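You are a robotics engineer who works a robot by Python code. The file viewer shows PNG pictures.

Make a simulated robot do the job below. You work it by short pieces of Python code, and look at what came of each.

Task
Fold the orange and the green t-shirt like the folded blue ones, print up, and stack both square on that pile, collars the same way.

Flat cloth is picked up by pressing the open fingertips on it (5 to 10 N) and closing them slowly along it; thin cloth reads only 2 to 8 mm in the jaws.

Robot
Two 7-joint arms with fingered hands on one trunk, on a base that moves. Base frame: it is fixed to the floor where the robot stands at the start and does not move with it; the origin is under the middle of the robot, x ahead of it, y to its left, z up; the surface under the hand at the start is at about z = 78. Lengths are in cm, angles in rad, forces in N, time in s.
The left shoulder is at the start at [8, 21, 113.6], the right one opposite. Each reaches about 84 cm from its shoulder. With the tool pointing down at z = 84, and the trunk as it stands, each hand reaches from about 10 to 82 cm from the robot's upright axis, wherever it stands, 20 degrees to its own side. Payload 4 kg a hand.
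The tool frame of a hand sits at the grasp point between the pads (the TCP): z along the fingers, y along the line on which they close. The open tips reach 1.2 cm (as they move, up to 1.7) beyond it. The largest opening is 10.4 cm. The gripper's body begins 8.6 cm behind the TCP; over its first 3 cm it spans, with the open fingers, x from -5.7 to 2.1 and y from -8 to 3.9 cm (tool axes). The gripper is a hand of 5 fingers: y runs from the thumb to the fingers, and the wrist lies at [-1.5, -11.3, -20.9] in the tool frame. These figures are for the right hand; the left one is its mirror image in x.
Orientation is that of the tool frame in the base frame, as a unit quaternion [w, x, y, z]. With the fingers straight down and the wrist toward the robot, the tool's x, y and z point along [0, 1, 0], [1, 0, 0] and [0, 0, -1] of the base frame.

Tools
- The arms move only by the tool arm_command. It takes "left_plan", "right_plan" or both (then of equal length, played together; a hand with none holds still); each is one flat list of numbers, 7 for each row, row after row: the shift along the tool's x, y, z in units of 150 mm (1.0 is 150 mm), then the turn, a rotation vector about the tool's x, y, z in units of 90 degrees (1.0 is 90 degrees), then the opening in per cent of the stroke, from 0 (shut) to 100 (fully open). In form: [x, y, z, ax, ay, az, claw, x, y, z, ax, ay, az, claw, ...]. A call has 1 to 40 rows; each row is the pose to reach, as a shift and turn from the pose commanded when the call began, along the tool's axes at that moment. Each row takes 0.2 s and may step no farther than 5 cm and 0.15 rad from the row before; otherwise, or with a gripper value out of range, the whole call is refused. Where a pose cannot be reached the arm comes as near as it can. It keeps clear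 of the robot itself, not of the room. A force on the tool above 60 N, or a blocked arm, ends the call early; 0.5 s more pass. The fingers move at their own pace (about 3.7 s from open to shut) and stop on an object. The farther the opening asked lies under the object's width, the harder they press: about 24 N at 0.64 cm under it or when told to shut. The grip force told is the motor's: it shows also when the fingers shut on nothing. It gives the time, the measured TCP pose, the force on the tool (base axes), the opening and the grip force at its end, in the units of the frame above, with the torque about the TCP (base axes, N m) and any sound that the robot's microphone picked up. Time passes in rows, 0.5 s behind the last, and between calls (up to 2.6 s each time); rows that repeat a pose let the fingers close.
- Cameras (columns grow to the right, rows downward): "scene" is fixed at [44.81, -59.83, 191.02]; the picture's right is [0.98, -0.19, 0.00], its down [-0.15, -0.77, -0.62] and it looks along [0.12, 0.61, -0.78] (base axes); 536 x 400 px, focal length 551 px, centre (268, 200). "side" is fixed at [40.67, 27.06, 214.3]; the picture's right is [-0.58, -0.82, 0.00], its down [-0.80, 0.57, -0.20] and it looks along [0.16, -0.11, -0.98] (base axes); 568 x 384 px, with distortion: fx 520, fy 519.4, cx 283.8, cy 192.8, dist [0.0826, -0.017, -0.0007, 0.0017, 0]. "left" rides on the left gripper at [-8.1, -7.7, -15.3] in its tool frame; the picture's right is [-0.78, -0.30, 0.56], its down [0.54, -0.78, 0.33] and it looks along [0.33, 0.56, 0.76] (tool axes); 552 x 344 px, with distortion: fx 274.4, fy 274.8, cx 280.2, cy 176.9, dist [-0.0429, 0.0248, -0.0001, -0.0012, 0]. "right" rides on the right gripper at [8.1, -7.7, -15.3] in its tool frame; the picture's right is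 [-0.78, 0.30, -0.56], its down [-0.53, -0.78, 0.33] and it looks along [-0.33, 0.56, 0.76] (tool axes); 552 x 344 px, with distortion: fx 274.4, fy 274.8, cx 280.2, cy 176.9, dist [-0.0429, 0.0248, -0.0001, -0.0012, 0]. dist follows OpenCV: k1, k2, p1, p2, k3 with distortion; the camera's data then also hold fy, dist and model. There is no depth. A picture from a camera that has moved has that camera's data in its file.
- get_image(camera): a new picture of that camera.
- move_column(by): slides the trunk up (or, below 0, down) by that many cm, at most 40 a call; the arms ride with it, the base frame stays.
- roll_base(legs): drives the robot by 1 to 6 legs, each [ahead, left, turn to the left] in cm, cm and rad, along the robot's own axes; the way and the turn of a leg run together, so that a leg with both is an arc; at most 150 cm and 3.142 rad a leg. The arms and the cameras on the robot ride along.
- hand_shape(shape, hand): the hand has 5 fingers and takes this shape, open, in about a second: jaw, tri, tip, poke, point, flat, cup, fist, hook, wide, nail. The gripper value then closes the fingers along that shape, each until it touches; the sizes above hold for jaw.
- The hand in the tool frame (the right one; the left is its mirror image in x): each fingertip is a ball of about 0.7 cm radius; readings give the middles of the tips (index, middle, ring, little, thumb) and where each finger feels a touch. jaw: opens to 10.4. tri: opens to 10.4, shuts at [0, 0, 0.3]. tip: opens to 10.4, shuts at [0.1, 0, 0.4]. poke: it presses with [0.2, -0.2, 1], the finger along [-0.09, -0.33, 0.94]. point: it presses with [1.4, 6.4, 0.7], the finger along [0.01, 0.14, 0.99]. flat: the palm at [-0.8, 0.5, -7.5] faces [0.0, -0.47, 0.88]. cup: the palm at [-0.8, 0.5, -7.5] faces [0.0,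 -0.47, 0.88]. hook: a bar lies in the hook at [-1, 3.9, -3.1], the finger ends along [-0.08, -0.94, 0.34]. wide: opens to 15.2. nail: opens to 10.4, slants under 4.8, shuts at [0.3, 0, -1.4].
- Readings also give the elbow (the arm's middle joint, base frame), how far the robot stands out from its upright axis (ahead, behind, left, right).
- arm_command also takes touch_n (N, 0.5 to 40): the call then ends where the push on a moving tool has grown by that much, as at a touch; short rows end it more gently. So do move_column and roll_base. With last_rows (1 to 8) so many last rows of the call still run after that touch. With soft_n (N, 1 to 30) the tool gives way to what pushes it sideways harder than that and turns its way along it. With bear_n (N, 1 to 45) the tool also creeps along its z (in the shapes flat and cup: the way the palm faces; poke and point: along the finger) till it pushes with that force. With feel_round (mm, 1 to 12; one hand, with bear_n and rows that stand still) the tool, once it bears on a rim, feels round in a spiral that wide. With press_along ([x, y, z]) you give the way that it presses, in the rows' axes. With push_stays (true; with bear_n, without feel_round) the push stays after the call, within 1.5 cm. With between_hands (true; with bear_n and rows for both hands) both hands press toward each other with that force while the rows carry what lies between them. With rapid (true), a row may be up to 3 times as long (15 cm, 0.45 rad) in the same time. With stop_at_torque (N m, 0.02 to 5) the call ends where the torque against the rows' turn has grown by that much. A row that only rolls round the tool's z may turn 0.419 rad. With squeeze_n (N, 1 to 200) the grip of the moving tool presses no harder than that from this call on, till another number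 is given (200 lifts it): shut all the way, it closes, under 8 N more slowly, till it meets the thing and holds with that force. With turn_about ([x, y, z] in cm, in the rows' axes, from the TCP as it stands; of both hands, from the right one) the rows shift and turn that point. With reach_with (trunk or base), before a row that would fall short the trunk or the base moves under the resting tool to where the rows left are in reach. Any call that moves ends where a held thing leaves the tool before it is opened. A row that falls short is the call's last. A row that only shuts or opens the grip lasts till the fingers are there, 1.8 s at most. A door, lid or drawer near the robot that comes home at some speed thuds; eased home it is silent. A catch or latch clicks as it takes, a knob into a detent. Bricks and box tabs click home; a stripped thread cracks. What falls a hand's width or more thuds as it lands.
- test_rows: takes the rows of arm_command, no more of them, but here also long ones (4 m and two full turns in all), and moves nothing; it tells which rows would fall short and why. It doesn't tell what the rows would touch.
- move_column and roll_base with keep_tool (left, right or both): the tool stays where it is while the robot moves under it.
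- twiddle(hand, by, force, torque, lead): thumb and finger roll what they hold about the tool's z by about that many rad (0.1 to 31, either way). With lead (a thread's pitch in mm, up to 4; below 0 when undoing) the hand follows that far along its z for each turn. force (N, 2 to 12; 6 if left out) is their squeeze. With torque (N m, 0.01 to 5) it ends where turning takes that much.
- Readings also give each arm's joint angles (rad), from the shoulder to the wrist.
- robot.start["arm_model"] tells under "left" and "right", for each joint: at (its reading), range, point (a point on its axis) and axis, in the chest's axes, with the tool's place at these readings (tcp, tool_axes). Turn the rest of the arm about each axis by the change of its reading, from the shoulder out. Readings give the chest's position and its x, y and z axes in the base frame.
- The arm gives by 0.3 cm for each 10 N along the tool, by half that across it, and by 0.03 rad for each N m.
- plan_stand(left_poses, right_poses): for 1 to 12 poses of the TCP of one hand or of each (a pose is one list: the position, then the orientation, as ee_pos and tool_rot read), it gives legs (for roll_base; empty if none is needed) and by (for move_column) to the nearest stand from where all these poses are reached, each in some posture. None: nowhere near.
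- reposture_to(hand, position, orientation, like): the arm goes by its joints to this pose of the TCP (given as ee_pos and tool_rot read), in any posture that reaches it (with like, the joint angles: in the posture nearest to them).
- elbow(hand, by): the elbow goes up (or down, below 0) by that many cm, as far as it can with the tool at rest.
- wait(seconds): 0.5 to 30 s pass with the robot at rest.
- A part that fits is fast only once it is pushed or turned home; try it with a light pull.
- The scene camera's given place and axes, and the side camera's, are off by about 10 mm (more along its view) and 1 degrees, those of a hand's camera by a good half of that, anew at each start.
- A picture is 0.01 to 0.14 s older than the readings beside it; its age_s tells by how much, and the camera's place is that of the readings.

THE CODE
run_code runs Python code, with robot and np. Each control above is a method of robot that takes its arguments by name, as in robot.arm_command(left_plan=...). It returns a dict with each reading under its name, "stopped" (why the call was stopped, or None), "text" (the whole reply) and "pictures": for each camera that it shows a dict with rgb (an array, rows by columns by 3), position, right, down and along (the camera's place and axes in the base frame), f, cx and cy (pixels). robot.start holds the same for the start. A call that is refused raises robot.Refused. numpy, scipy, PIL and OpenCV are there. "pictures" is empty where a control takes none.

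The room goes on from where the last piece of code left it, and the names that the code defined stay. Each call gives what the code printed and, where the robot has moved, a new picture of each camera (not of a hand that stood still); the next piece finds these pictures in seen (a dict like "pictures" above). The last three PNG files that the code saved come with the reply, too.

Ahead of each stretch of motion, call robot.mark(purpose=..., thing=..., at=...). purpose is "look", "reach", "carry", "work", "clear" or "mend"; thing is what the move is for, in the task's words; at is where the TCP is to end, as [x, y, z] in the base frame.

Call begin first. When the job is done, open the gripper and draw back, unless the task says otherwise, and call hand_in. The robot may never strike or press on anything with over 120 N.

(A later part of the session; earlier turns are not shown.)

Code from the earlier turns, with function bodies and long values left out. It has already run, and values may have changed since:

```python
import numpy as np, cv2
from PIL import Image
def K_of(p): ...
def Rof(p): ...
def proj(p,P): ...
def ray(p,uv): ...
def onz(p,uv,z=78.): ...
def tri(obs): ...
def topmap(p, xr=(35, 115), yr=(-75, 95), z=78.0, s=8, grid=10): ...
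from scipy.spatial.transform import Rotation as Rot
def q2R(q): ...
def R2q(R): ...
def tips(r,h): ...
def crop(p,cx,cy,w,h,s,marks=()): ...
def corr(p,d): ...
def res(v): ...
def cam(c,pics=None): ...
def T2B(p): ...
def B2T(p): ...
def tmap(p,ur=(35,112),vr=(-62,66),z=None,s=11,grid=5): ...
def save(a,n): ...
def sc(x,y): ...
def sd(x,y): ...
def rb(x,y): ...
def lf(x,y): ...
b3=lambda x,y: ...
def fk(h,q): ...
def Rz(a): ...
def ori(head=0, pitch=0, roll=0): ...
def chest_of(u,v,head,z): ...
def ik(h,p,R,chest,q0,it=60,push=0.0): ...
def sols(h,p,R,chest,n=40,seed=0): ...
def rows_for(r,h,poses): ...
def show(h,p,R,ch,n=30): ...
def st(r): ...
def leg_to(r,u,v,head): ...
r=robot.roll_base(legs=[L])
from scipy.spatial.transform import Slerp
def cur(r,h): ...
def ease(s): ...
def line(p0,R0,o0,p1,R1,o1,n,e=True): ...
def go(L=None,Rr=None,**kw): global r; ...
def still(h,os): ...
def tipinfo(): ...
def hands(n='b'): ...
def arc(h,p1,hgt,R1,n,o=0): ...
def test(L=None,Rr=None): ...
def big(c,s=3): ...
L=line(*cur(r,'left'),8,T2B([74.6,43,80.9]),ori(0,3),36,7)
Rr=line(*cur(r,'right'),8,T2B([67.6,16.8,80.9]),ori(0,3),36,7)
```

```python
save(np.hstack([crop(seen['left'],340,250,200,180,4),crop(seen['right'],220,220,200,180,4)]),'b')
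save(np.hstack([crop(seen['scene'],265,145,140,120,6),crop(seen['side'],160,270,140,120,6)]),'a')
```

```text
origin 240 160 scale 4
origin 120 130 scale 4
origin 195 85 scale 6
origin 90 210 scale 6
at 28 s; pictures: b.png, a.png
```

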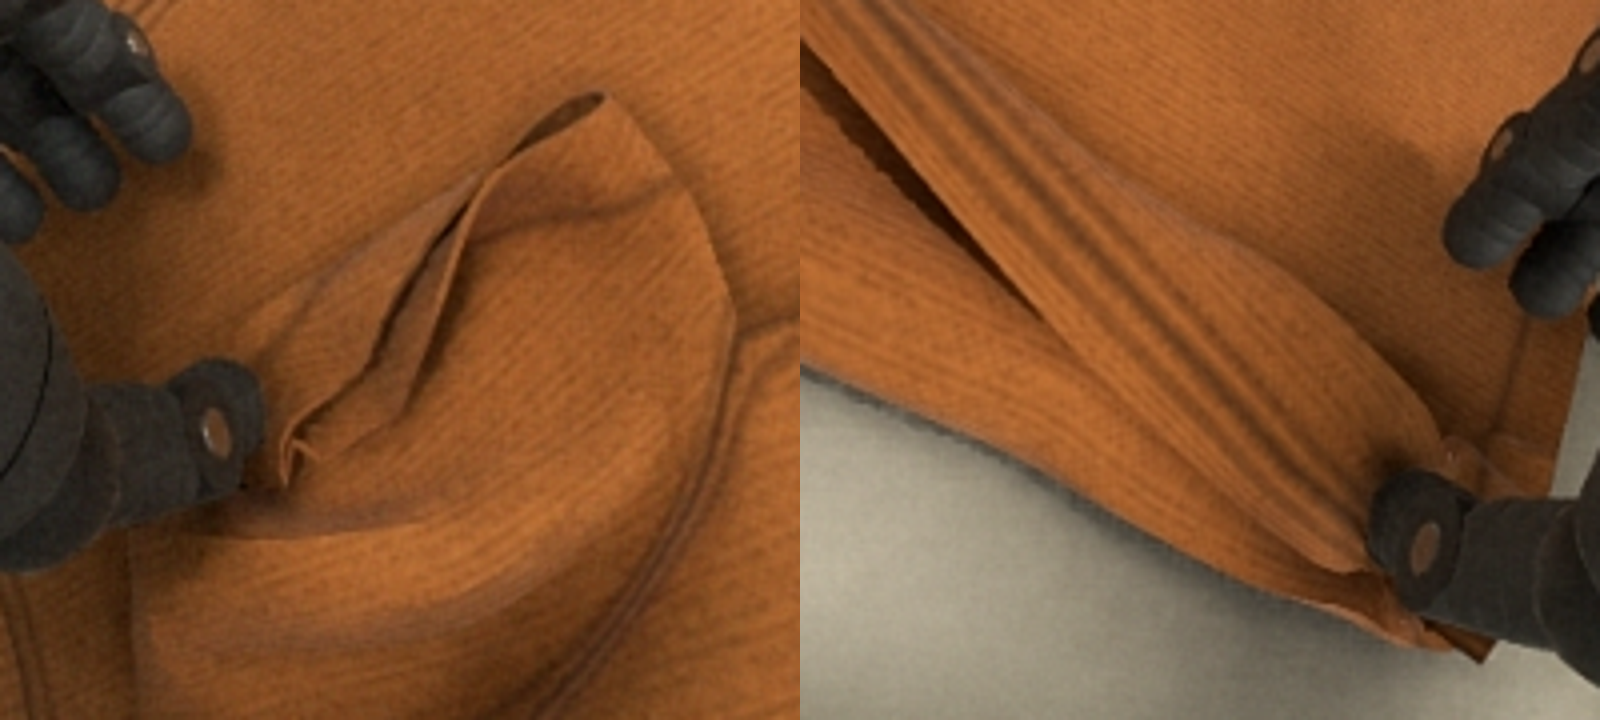

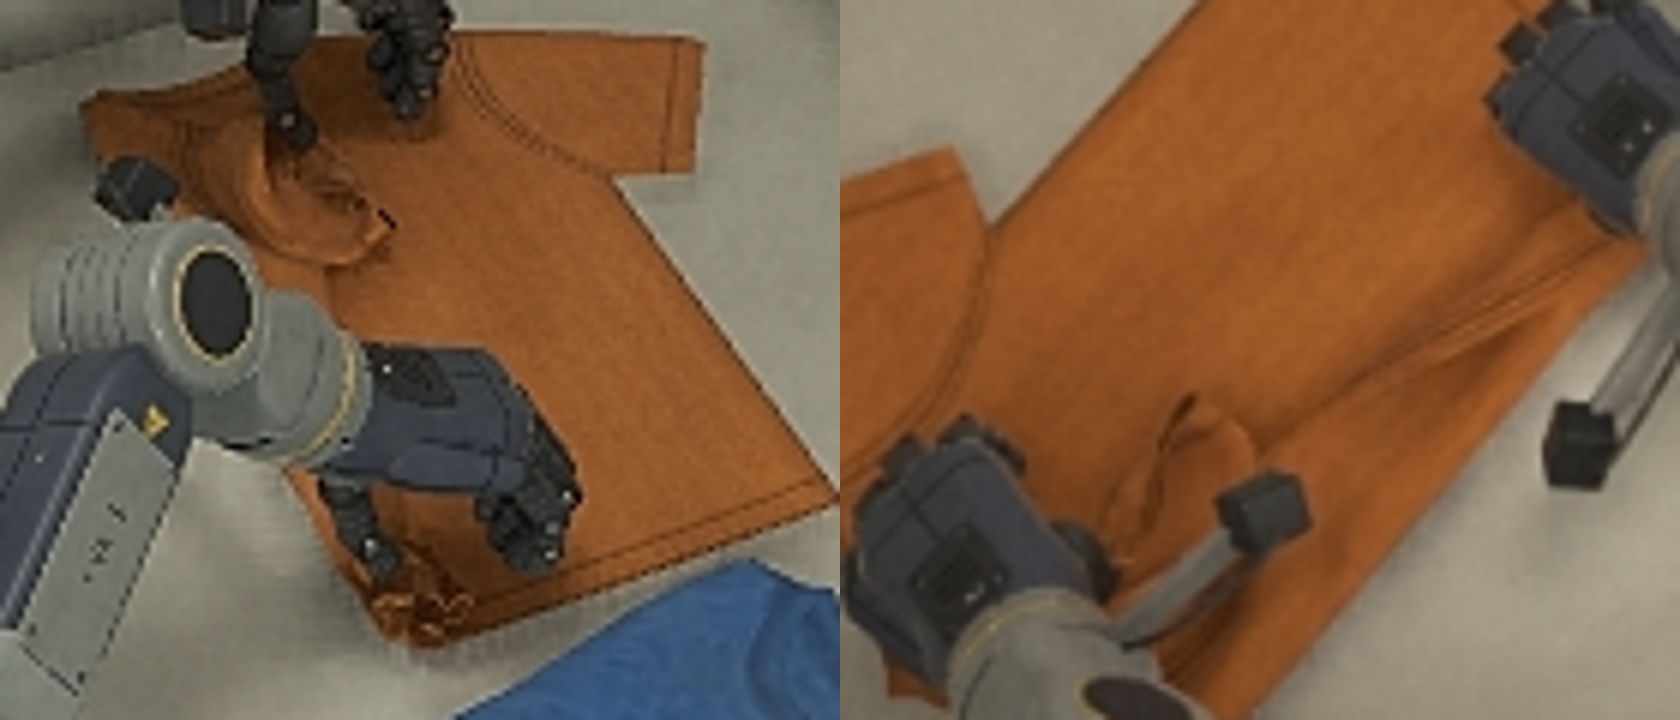

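```python
def path(h,wps,start=None):
    # wps: (pos_table, R, opening, n); smooth corners with a light filter
    p,R=start[:2] if start else cur(r,h); o=start[2] if start else None; out=[]
    for pt,R1,o1,n in wps:
        seg=line(p,R,o1 if o is None else o,T2B(pt),R1,o1,n,e=False); out+=seg; p,R,o=seg[-1]
    return out
def smooth(h,P,k=1,keep=()):
    p0=cur(r,h)[0];A=np.array([p0]+[a[0] for a in P])
    for _ in range(k):
        B=A.copy();B[1:-1]=(A[:-2]+2*A[1:-1]+A[2:])/4
        for i in keep:B[i+1]=A[i+1]
        A=B
    return [(A[i+1],a[1],a[2]) for i,a in enumerate(P)]
L=smooth('left',path('left',[([76,43,80.8],ori(0,6),36,2),([81.5,43,80.7],ori(0,6),36,6),([87,42.5,87],ori(0,0),30,6)]))
Rr=smooth('right',path('right',[([69,16.6,80.7],ori(0,6),36,2),([73.5,16.6,80.6],ori(0,6),36,6),([80,16.8,87],ori(0,0),30,6)]))
if test(L,Rr): go(L,Rr);st(r)
```

```text
every row is in reach
stopped: None t 31.7
left [86.97 42.45 87.  ] head/pitch/roll [-0.1  0.1 -0.2] open 3.22 grip 0.0 F [-0.3  0.8 -1.6] elbow [ 48.  35. 100.] q [ 0.02  0.7   0.29  1.12  0.01 -1.18 -0.32]
right [80.03 16.79 87.06] head/pitch/roll [ 0.1 -0.2  0.1] open 3.36 grip 0.1 F [-0.6  0.4 -0.9] elbow [47. -3. 99.] q [-0.26  0.65 -0.43  1.23 -0.14 -1.32  0.68]
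base [22.06 14.17] 0.3 chest z 123.6
at 32 s; pictures: scene, right, left, side
```

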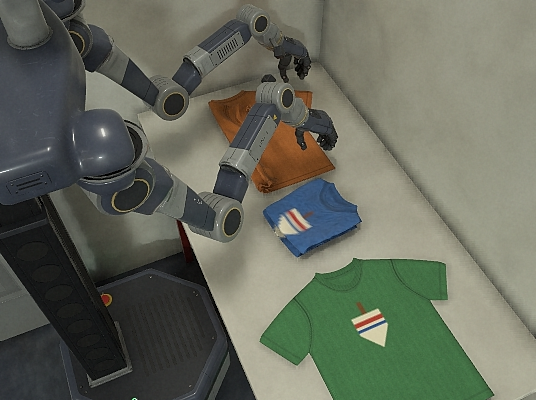

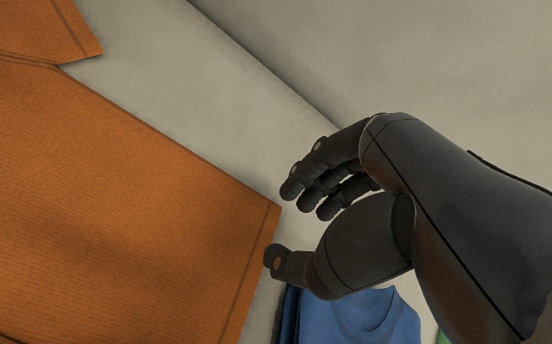

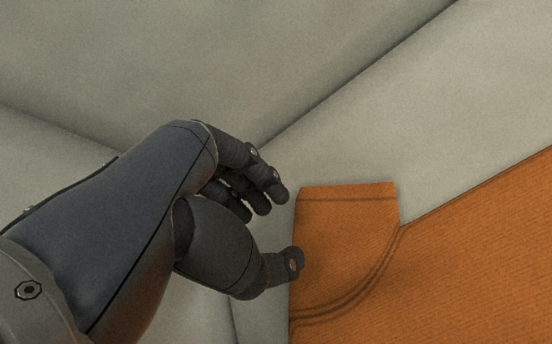

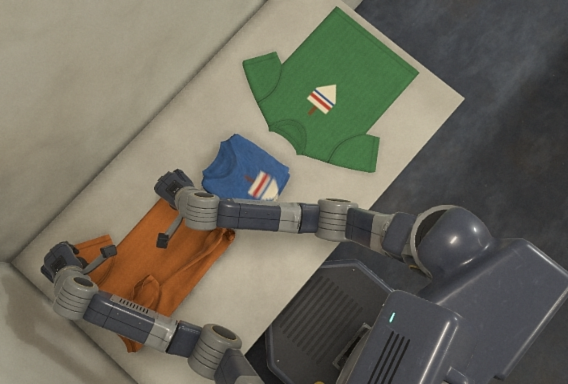

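```python
def both(ur,vr,s=14,n='a',z=78.6): save(np.hstack([tmap(cam('side'),ur=ur,vr=vr,s=s,z=z),tmap(cam('scene'),ur=ur,vr=vr,s=s,z=z)]),n)
both((55,98),(8,58),15)
save(np.hstack([crop(seen['scene'],270,145,140,120,6),crop(seen['side'],175,285,140,120,6)]),'b')
save(np.hstack([tmap(cam('left'),ur=(72,100),vr=(28,56),s=24,z=78.4),tmap(cam('right'),ur=(68,96),vr=(8,36),s=24,z=78.4)]),'c')
```

```text
origin 200 85 scale 6
origin 105 225 scale 6
at 32 s; pictures: a.png, b.png, c.png
```

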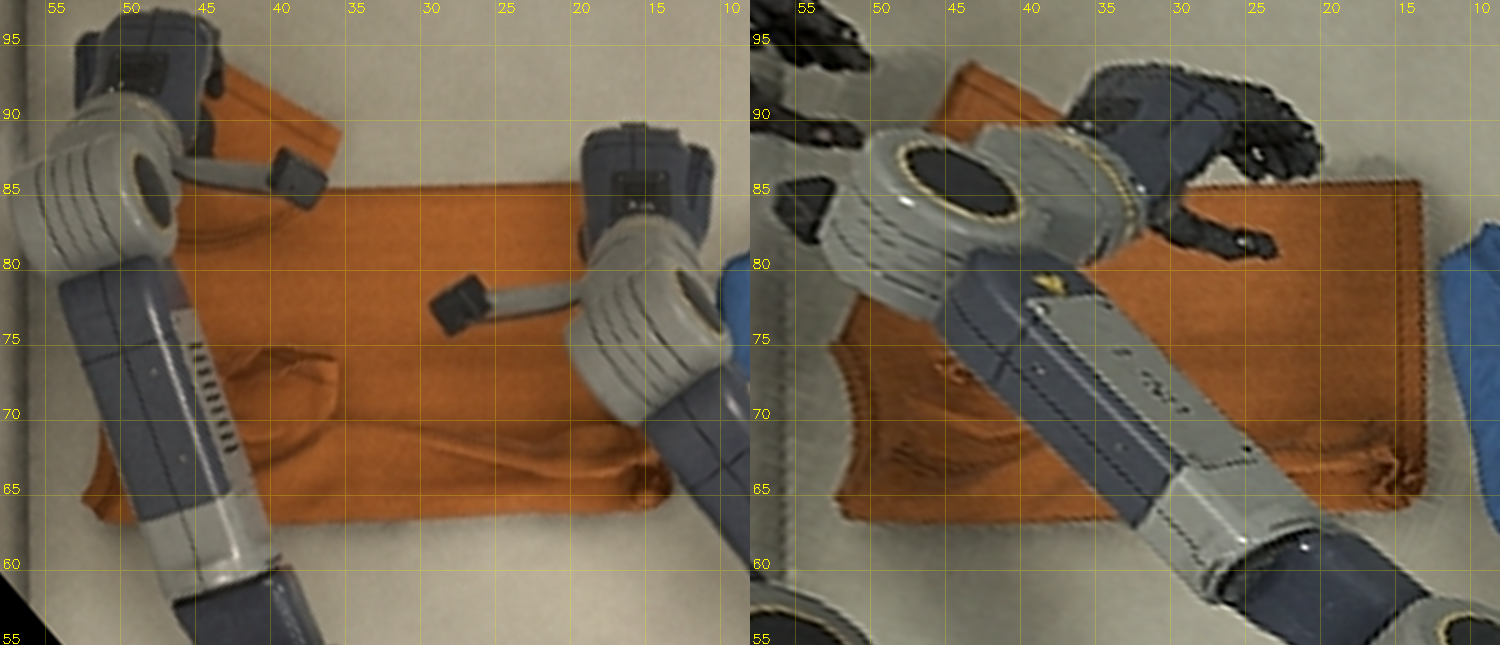

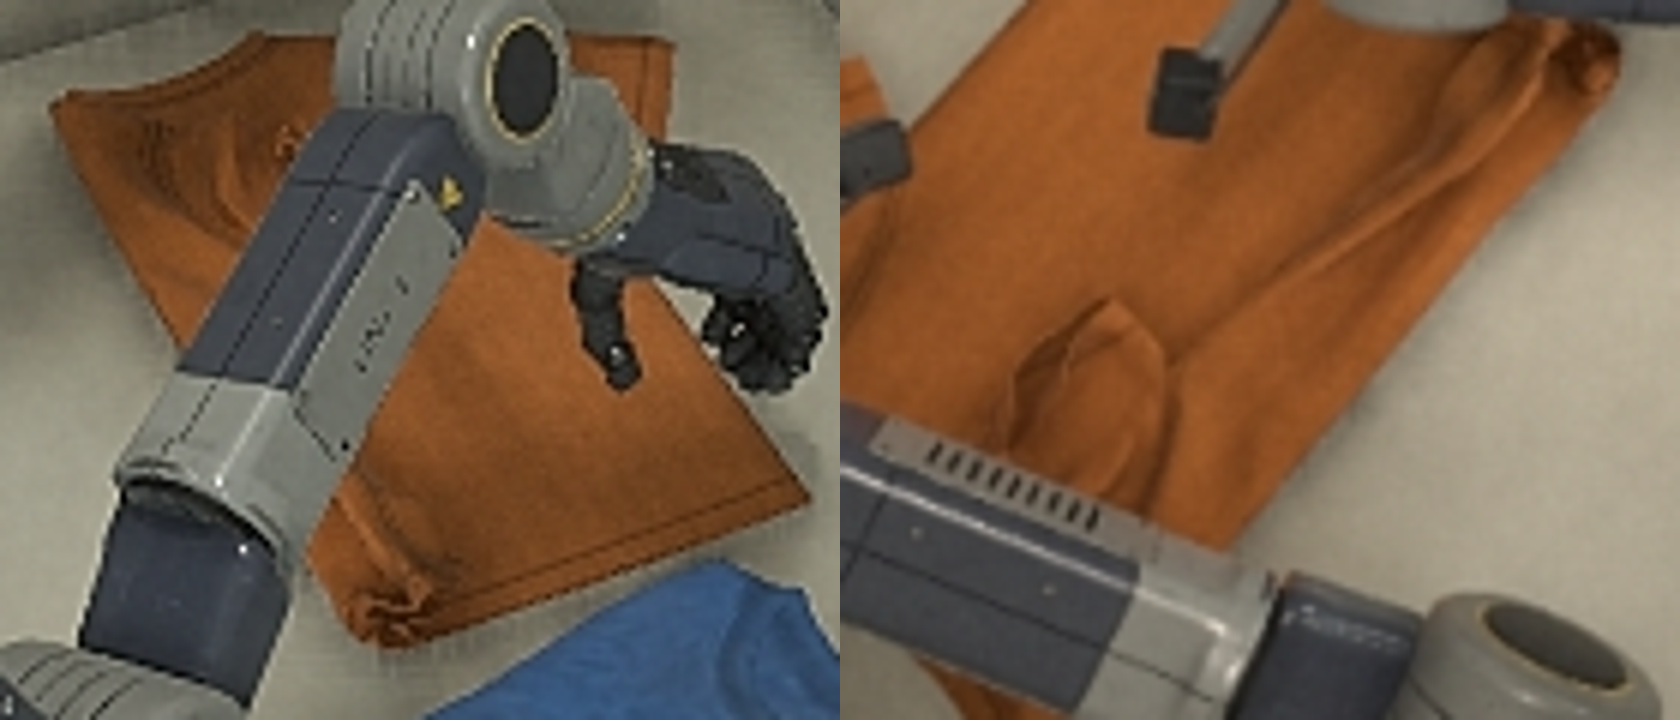

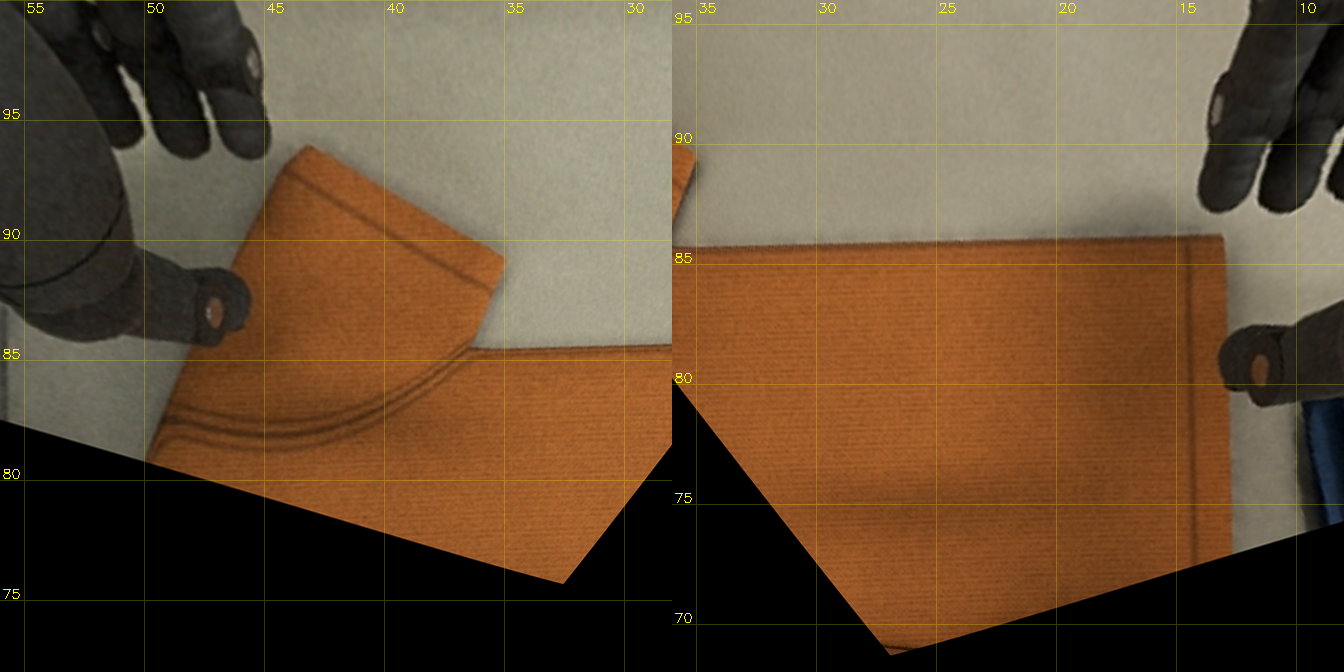

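```python
robot.mark(purpose='reach',thing='orange t-shirt',at=list(T2B([91.2,42.1,79.3])))
L=line(*cur(r,'left'),28,T2B([91.2,42.1,79.7]),ori(-15),25,8);Rr=line(*cur(r,'right'),28,T2B([84.55,15.8,79.7]),ori(0),25,8)
if test(L,Rr):
    go(L,Rr);st(r)
    CL=[25]*5+[21,17,13,9,5,0,0,0,0]
    go(still('left',CL),still('right',CL),bear_n=7,squeeze_n=9);st(r);tipinfo()
```

```text
every row is in reach
stopped: None t 33.8
left [91.22 42.15 79.68] head/pitch/roll [-14.9  -0.3  -0. ] open 2.78 grip 0.0 F [-0.2  0.4  0.7] elbow [ 52.  38. 103.] q [ 0.13  0.88  0.28  0.57  0.19 -0.91 -0.72]
right [84.53 15.88 79.65] head/pitch/roll [ 0.1 -0.1  0.1] open 2.74 grip 0.2 F [-0.9 -0.9 -1.5] elbow [ 48.  -3. 100.] q [-0.27  0.72 -0.41  0.86 -0.13 -1.01  0.7 ]
base [22.06 14.17] 0.3 chest z 123.6
stopped: None t 38.5
left [91.32 42.12 79.18] head/pitch/roll [-14.8   0.2   0.1] open 0.82 grip 8.8 F [0.3 1.  7. ] elbow [ 52.  38. 103.] q [ 0.14  0.89  0.28  0.53  0.2  -0.87 -0.73]
right [84.66 15.92 79.1 ] head/pitch/roll [0.2 0.2 0.5] open 0.94 grip 8.5 F [-0.5 -1.6  6.8] elbow [ 48.  -3. 100.] q [-0.27  0.72 -0.41  0.83 -0.13 -0.98  0.71]
base [22.06 14.17] 0.3 chest z 123.6
left tips [[-0.51, 0.98, 0.33], [1.14, 0.88, 0.17], [2.69, 0.68, 0.01], [4.26, 0.88, -1.15], [-0.06, -0.42, 0.0]] {}
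right tips [[0.55, 1.07, 0.25], [-1.08, 1.06, 0.36], [-2.7, 0.71, -0.04], [-4.29, 0.91, -1.27], [0.09, -0.52, 0.11]] {'right_touch': [[0.88, 0.96, 1.17], None, None, None, None]}
at 39 s; pictures: scene, right, left, side
```

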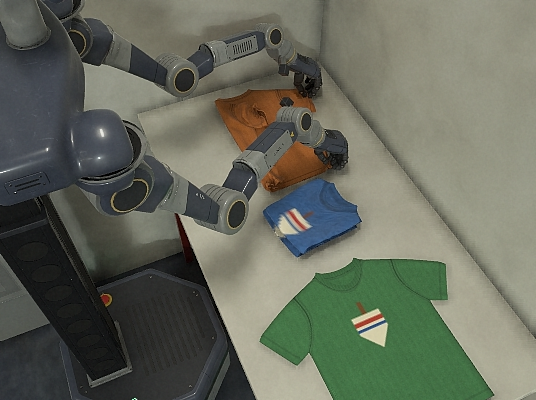

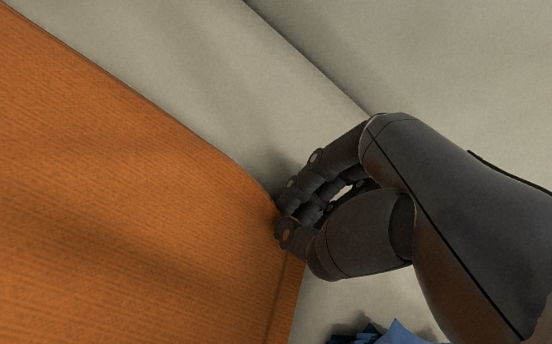

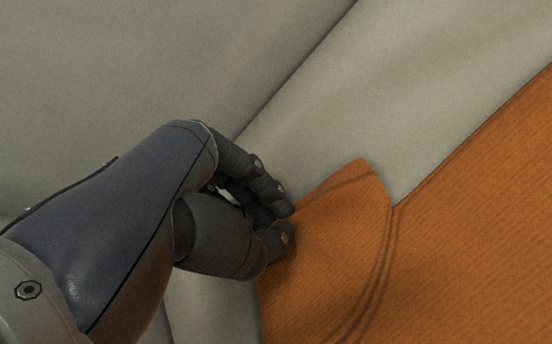

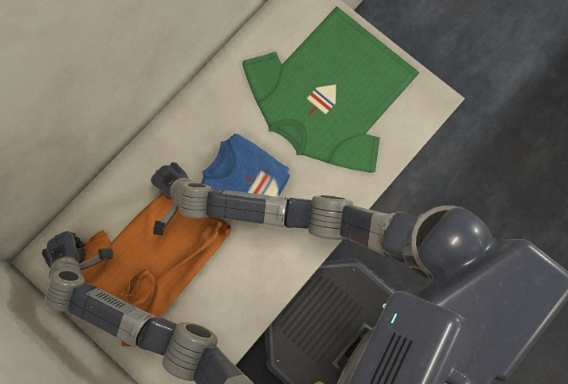

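```python
both((55,98),(8,58),15);hands()
```

```text
origin 190 130 scale 4
origin 190 130 scale 4
at 39 s; pictures: a.png, b.png
```

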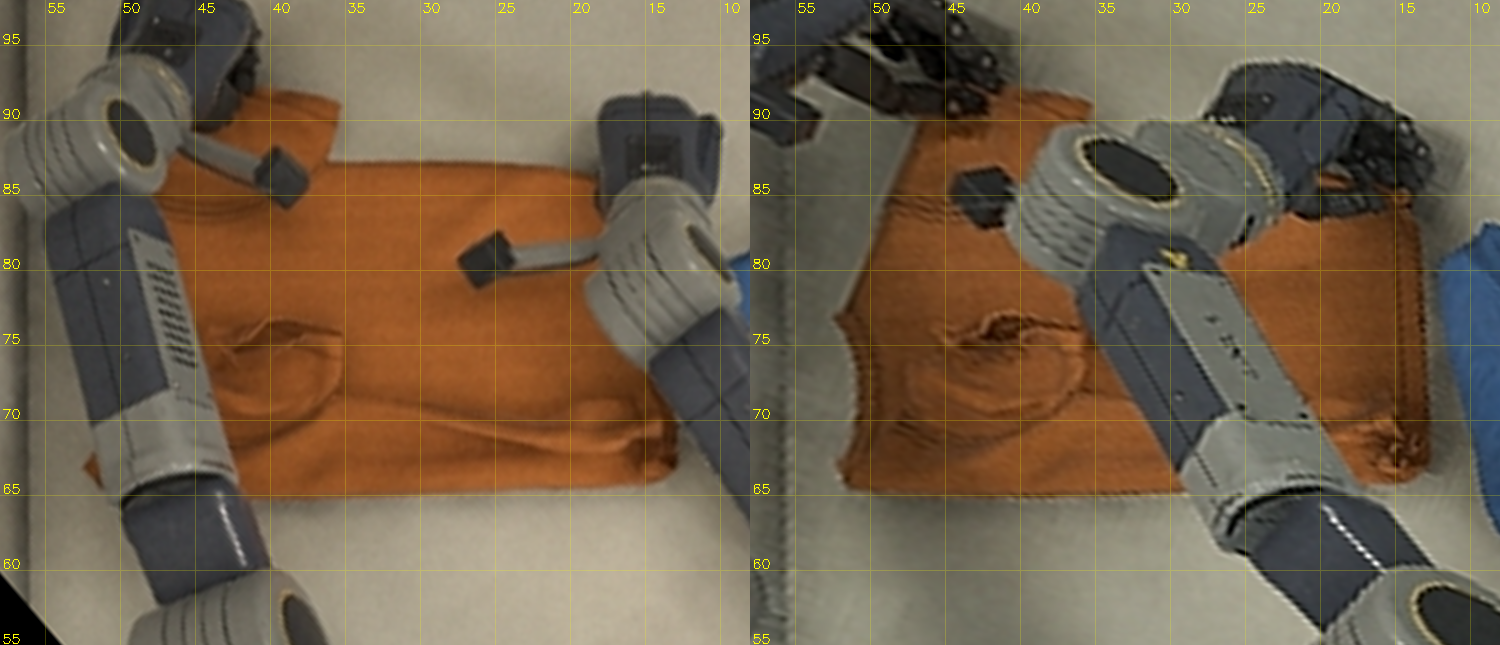

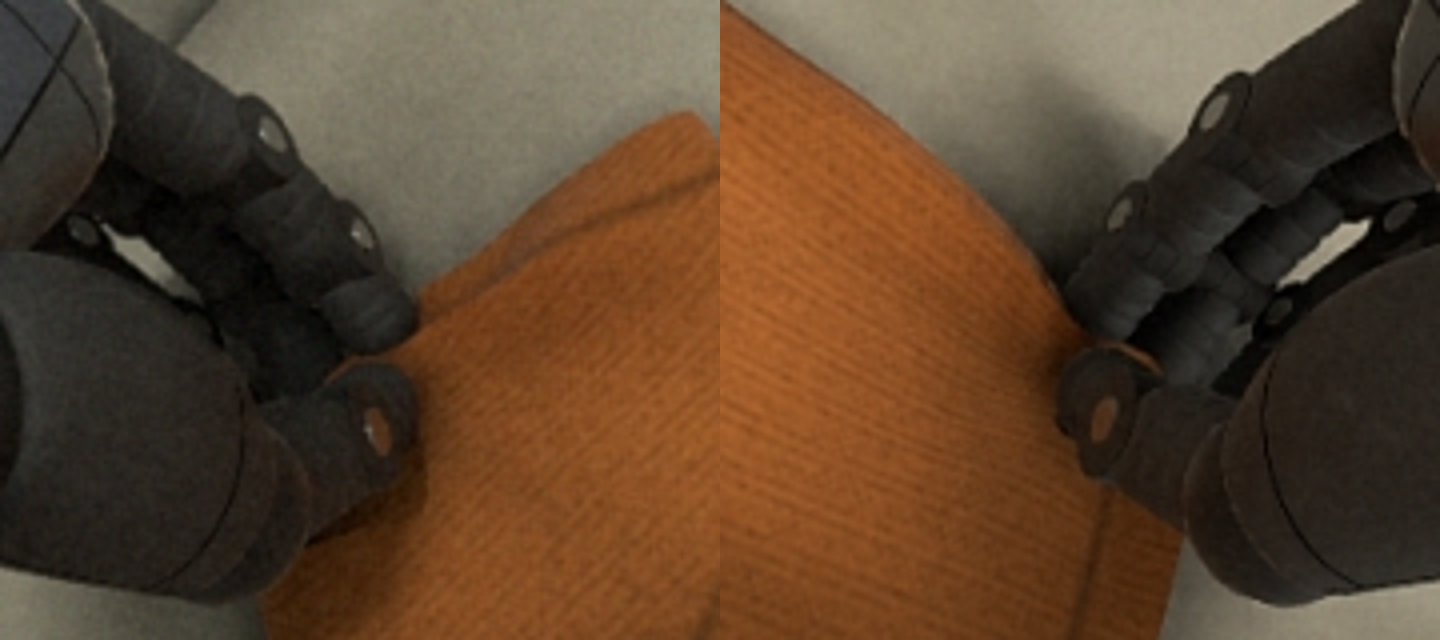

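```python
L=arc('left',[73.3,42.1,82.0],7.5,ori(-10,25),16);Rr=arc('right',[79.3,15.9,81.2],2.8,ori(0,25),16)
if test(L,Rr):
    robot.mark(purpose='work',thing='orange t-shirt',at=list(T2B([73.3,42.1,82])))
    go(L,Rr);st(r)
```

```text
every row is in reach
stopped: None t 42.1
left [73.12 42.16 81.66] head/pitch/roll [-10.2  24.6  -0.2] open 0.72 grip 9.2 F [ 1.4 -1.1 -0.3] elbow [27. 34. 94.] q [ 0.06 -0.02  0.38  1.61  0.83 -0.79 -0.97]
right [79.19 15.84 80.78] head/pitch/roll [-0.1 24.8 -0.4] open 0.91 grip 8.8 F [-1.9 -0.8 -0.6] elbow [38. -6. 95.] q [-0.25  0.32 -0.52  1.24 -0.78 -0.84  1.14]
base [22.06 14.17] 0.3 chest z 123.6
at 42 s; pictures: scene, right, left, side
```

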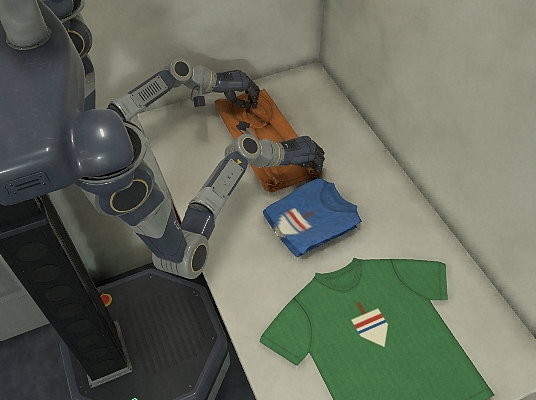

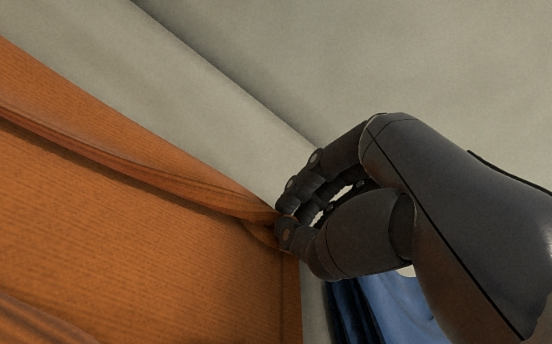

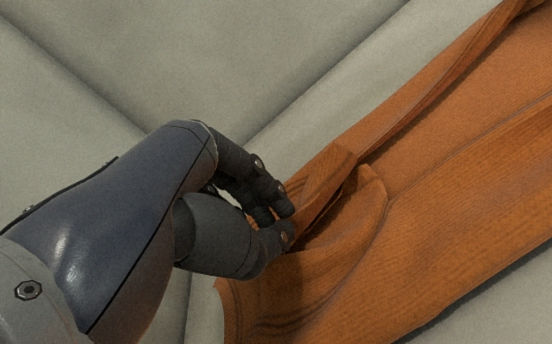

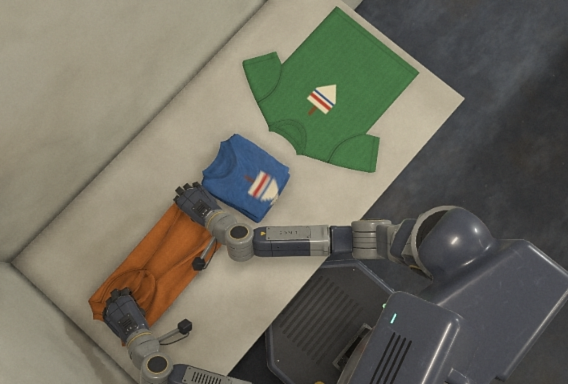

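```python
both((55,98),(8,58),15);save(np.hstack([tmap(cam('left'),ur=(60,90),vr=(20,55),s=20,z=79),tmap(cam('right'),ur=(60,90),vr=(8,43),s=20,z=79)]),'c')
```

```text
at 42 s; pictures: a.png, c.png
```

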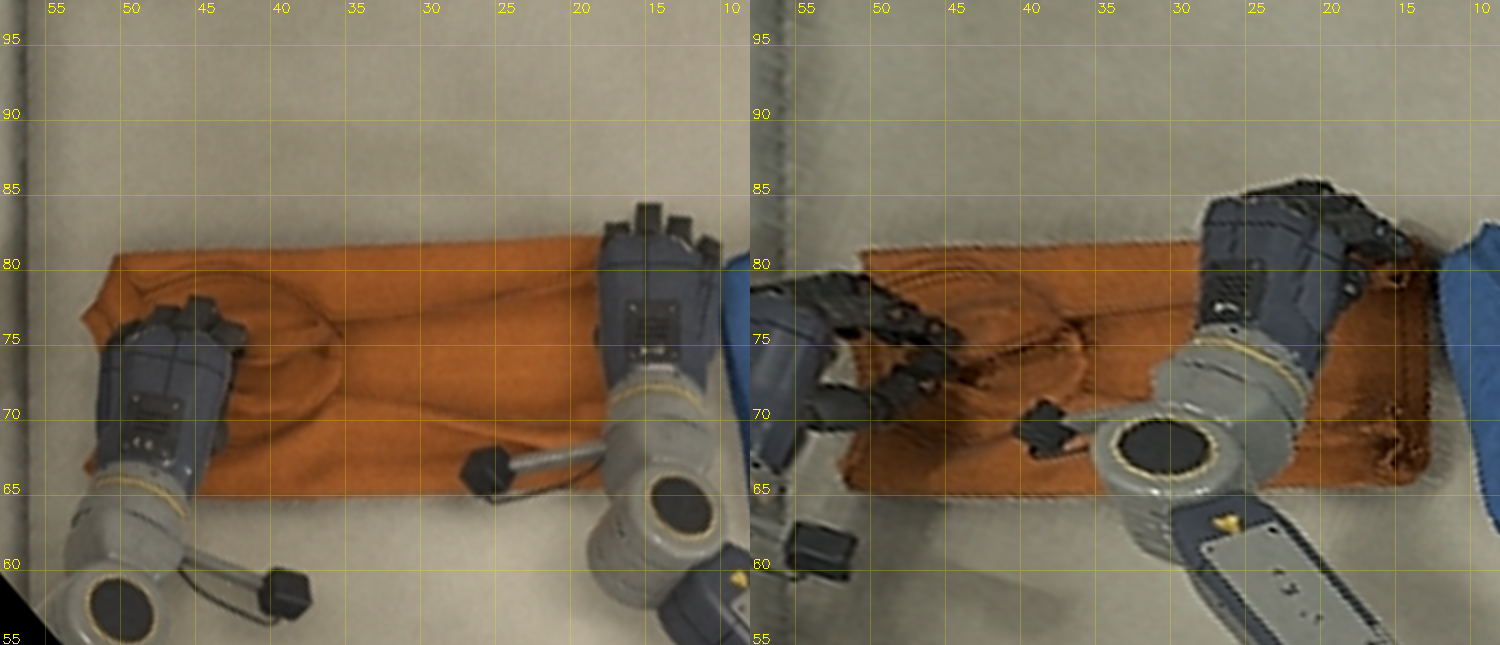

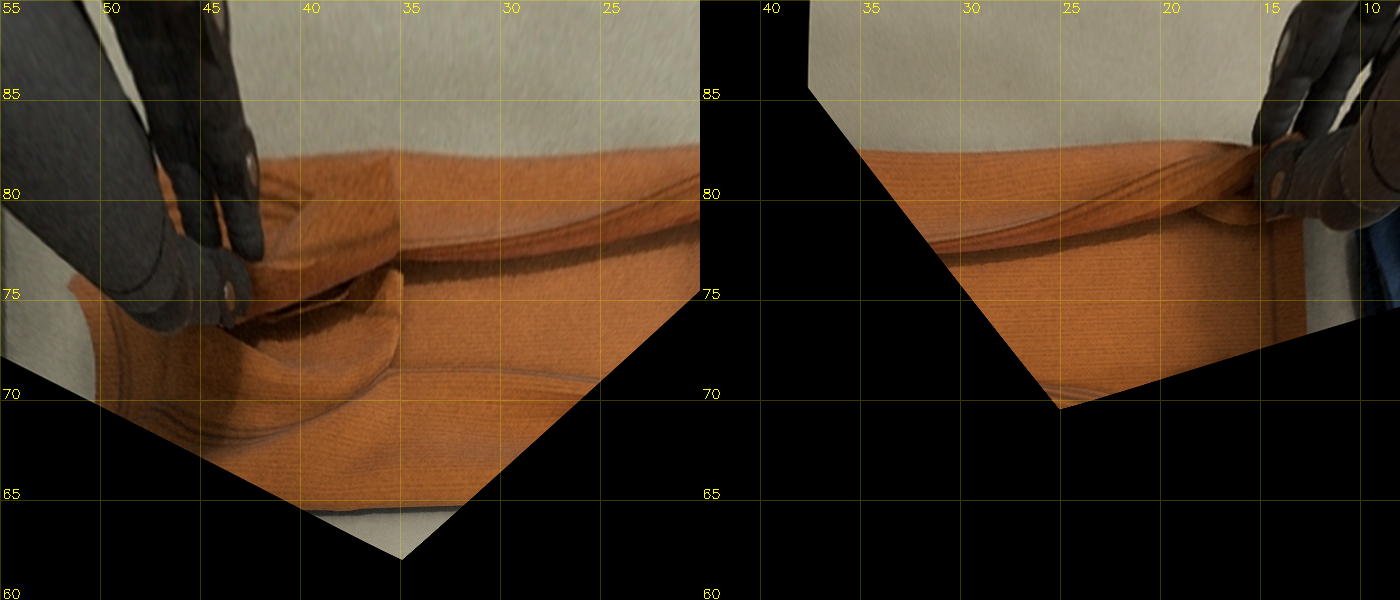

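```python
L=path('left',[([72.2,42.1,82.0],ori(-10,20),0,4)]);Rr=path('right',[([77.0,15.9,81.0],ori(0,20),0,4)])
L+=path('left',[([70.6,42.3,82.0],ori(-8,-3),30,6),([66.5,42.5,81.9],ori(-5,-5),30,5),([63,42,89],ori(0,0),30,5)],start=(L[-1][0],L[-1][1],8))
Rr+=path('right',[([75.4,15.9,80.9],ori(0,-3),30,6),([72.5,15.9,80.7],ori(0,-5),30,5),([66,16.5,89],ori(0,0),30,5)],start=(Rr[-1][0],Rr[-1][1],8))
L=smooth('left',L);Rr=smooth('right',Rr)
if test(L,Rr): go(L,Rr);st(r)
```

```text
every row is in reach
stopped: None t 46.9
left [62.99 41.9  89.01] head/pitch/roll [0.2 0.  0.2] open 3.19 grip 0.1 F [ 0.5 -1.   0.5] elbow [28. 34. 94.] q [ 0.03 -0.01  0.33  2.09  0.21 -1.47 -0.31]
right [65.89 16.49 88.95] head/pitch/roll [0.  0.3 0.1] open 3.1 grip 0.2 F [-0.6 -0.1 -0.7] elbow [38. -5. 95.] q [-0.33  0.33 -0.49  1.75 -0.32 -1.58  0.76]
base [22.06 14.17] 0.3 chest z 123.6
at 47 s; pictures: scene, right, left, side
```

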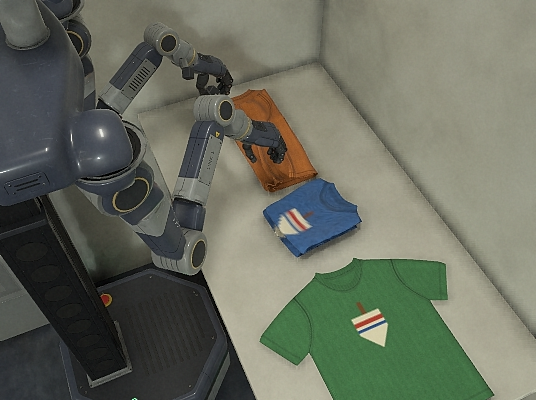

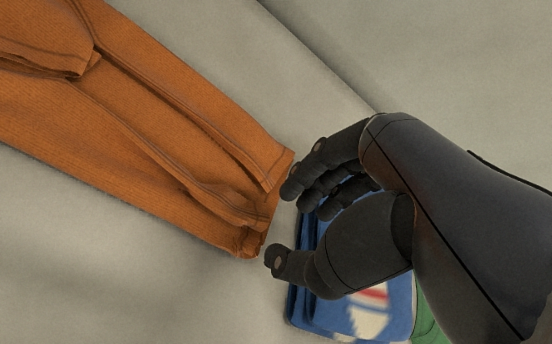

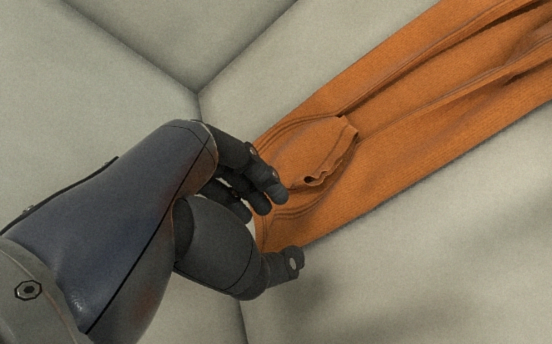

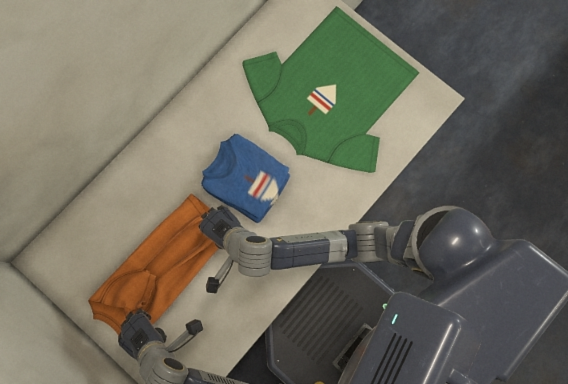

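```python
both((55,92),(8,58),15);save(np.hstack([big('left',1.5),big('right',1.5)]),'c')
```

```text
at 47 s; pictures: a.png, c.png
```

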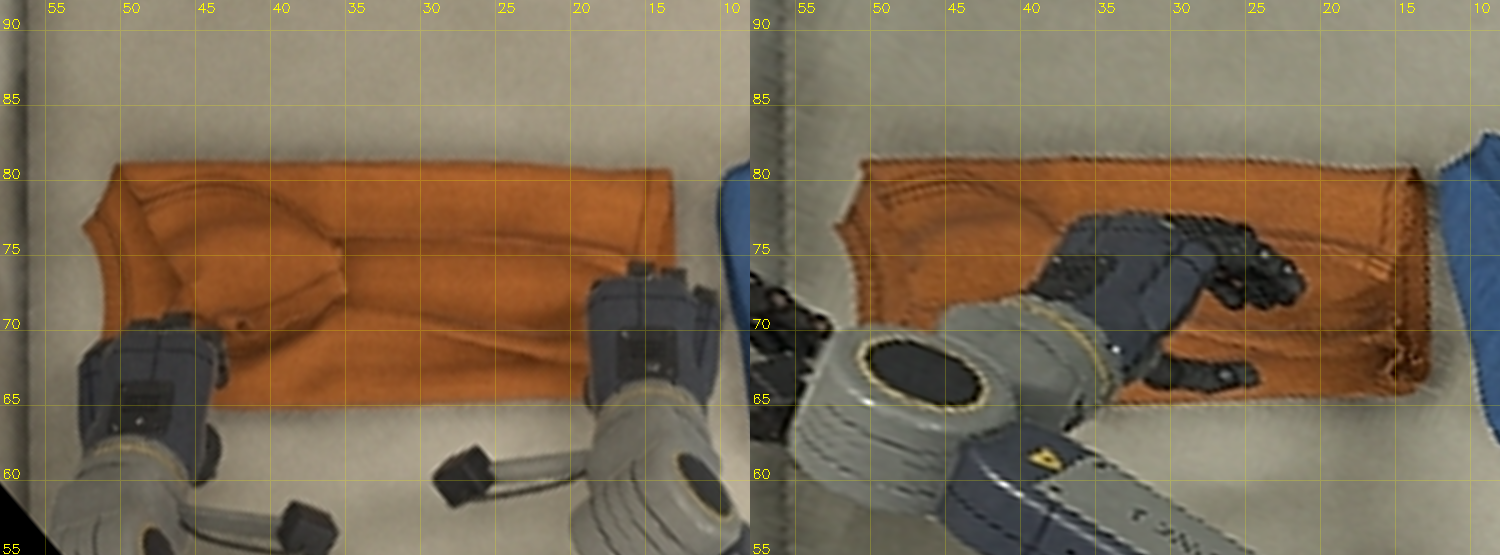

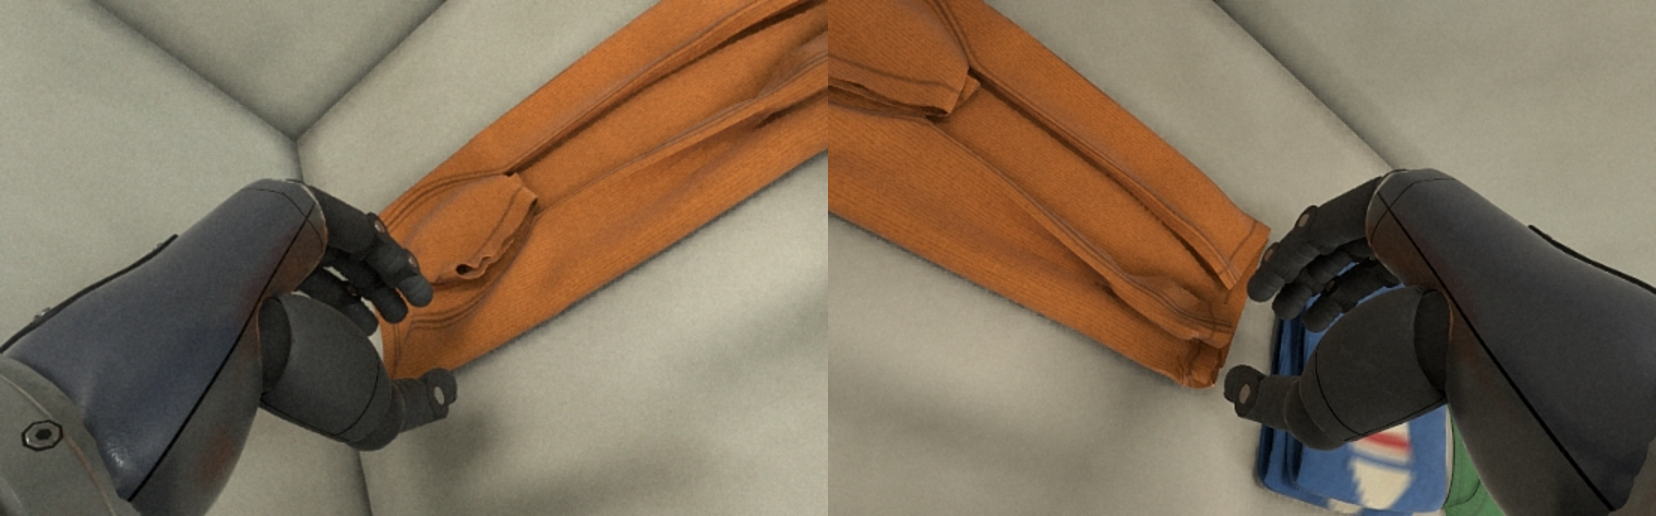

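```python
save(crop(seen['right'],225,205,150,120,8),'b')
for n,o in dict(cuffR=[('left',(513/1.5,173/1.5)),('right',((968-828)/1.5,68/1.5))],cuff2=[('left',(537/1.5,200/1.5)),('right',((948-828)/1.5,112/1.5))]).items():
    X,e=tri([(cam(c),uv) for c,uv in o]);print(n,B2T(X),e)
save(np.hstack([tmap(cam('right'),ur=(60,86),vr=(8,38),s=24,z=79),tmap(cam('left'),ur=(60,86),vr=(26,56),s=24,z=79)]),'c')
```

```text
origin 150 145 scale 8
cuffR [74.81 35.2  80.8 ] [array([-2. , -2.1]), array([-1.4,  3.3])]
cuff2 [72.76 34.87 79.09] [array([-1.4, -1.4]), array([-0.9,  2.2])]
at 47 s; pictures: b.png, c.png
```

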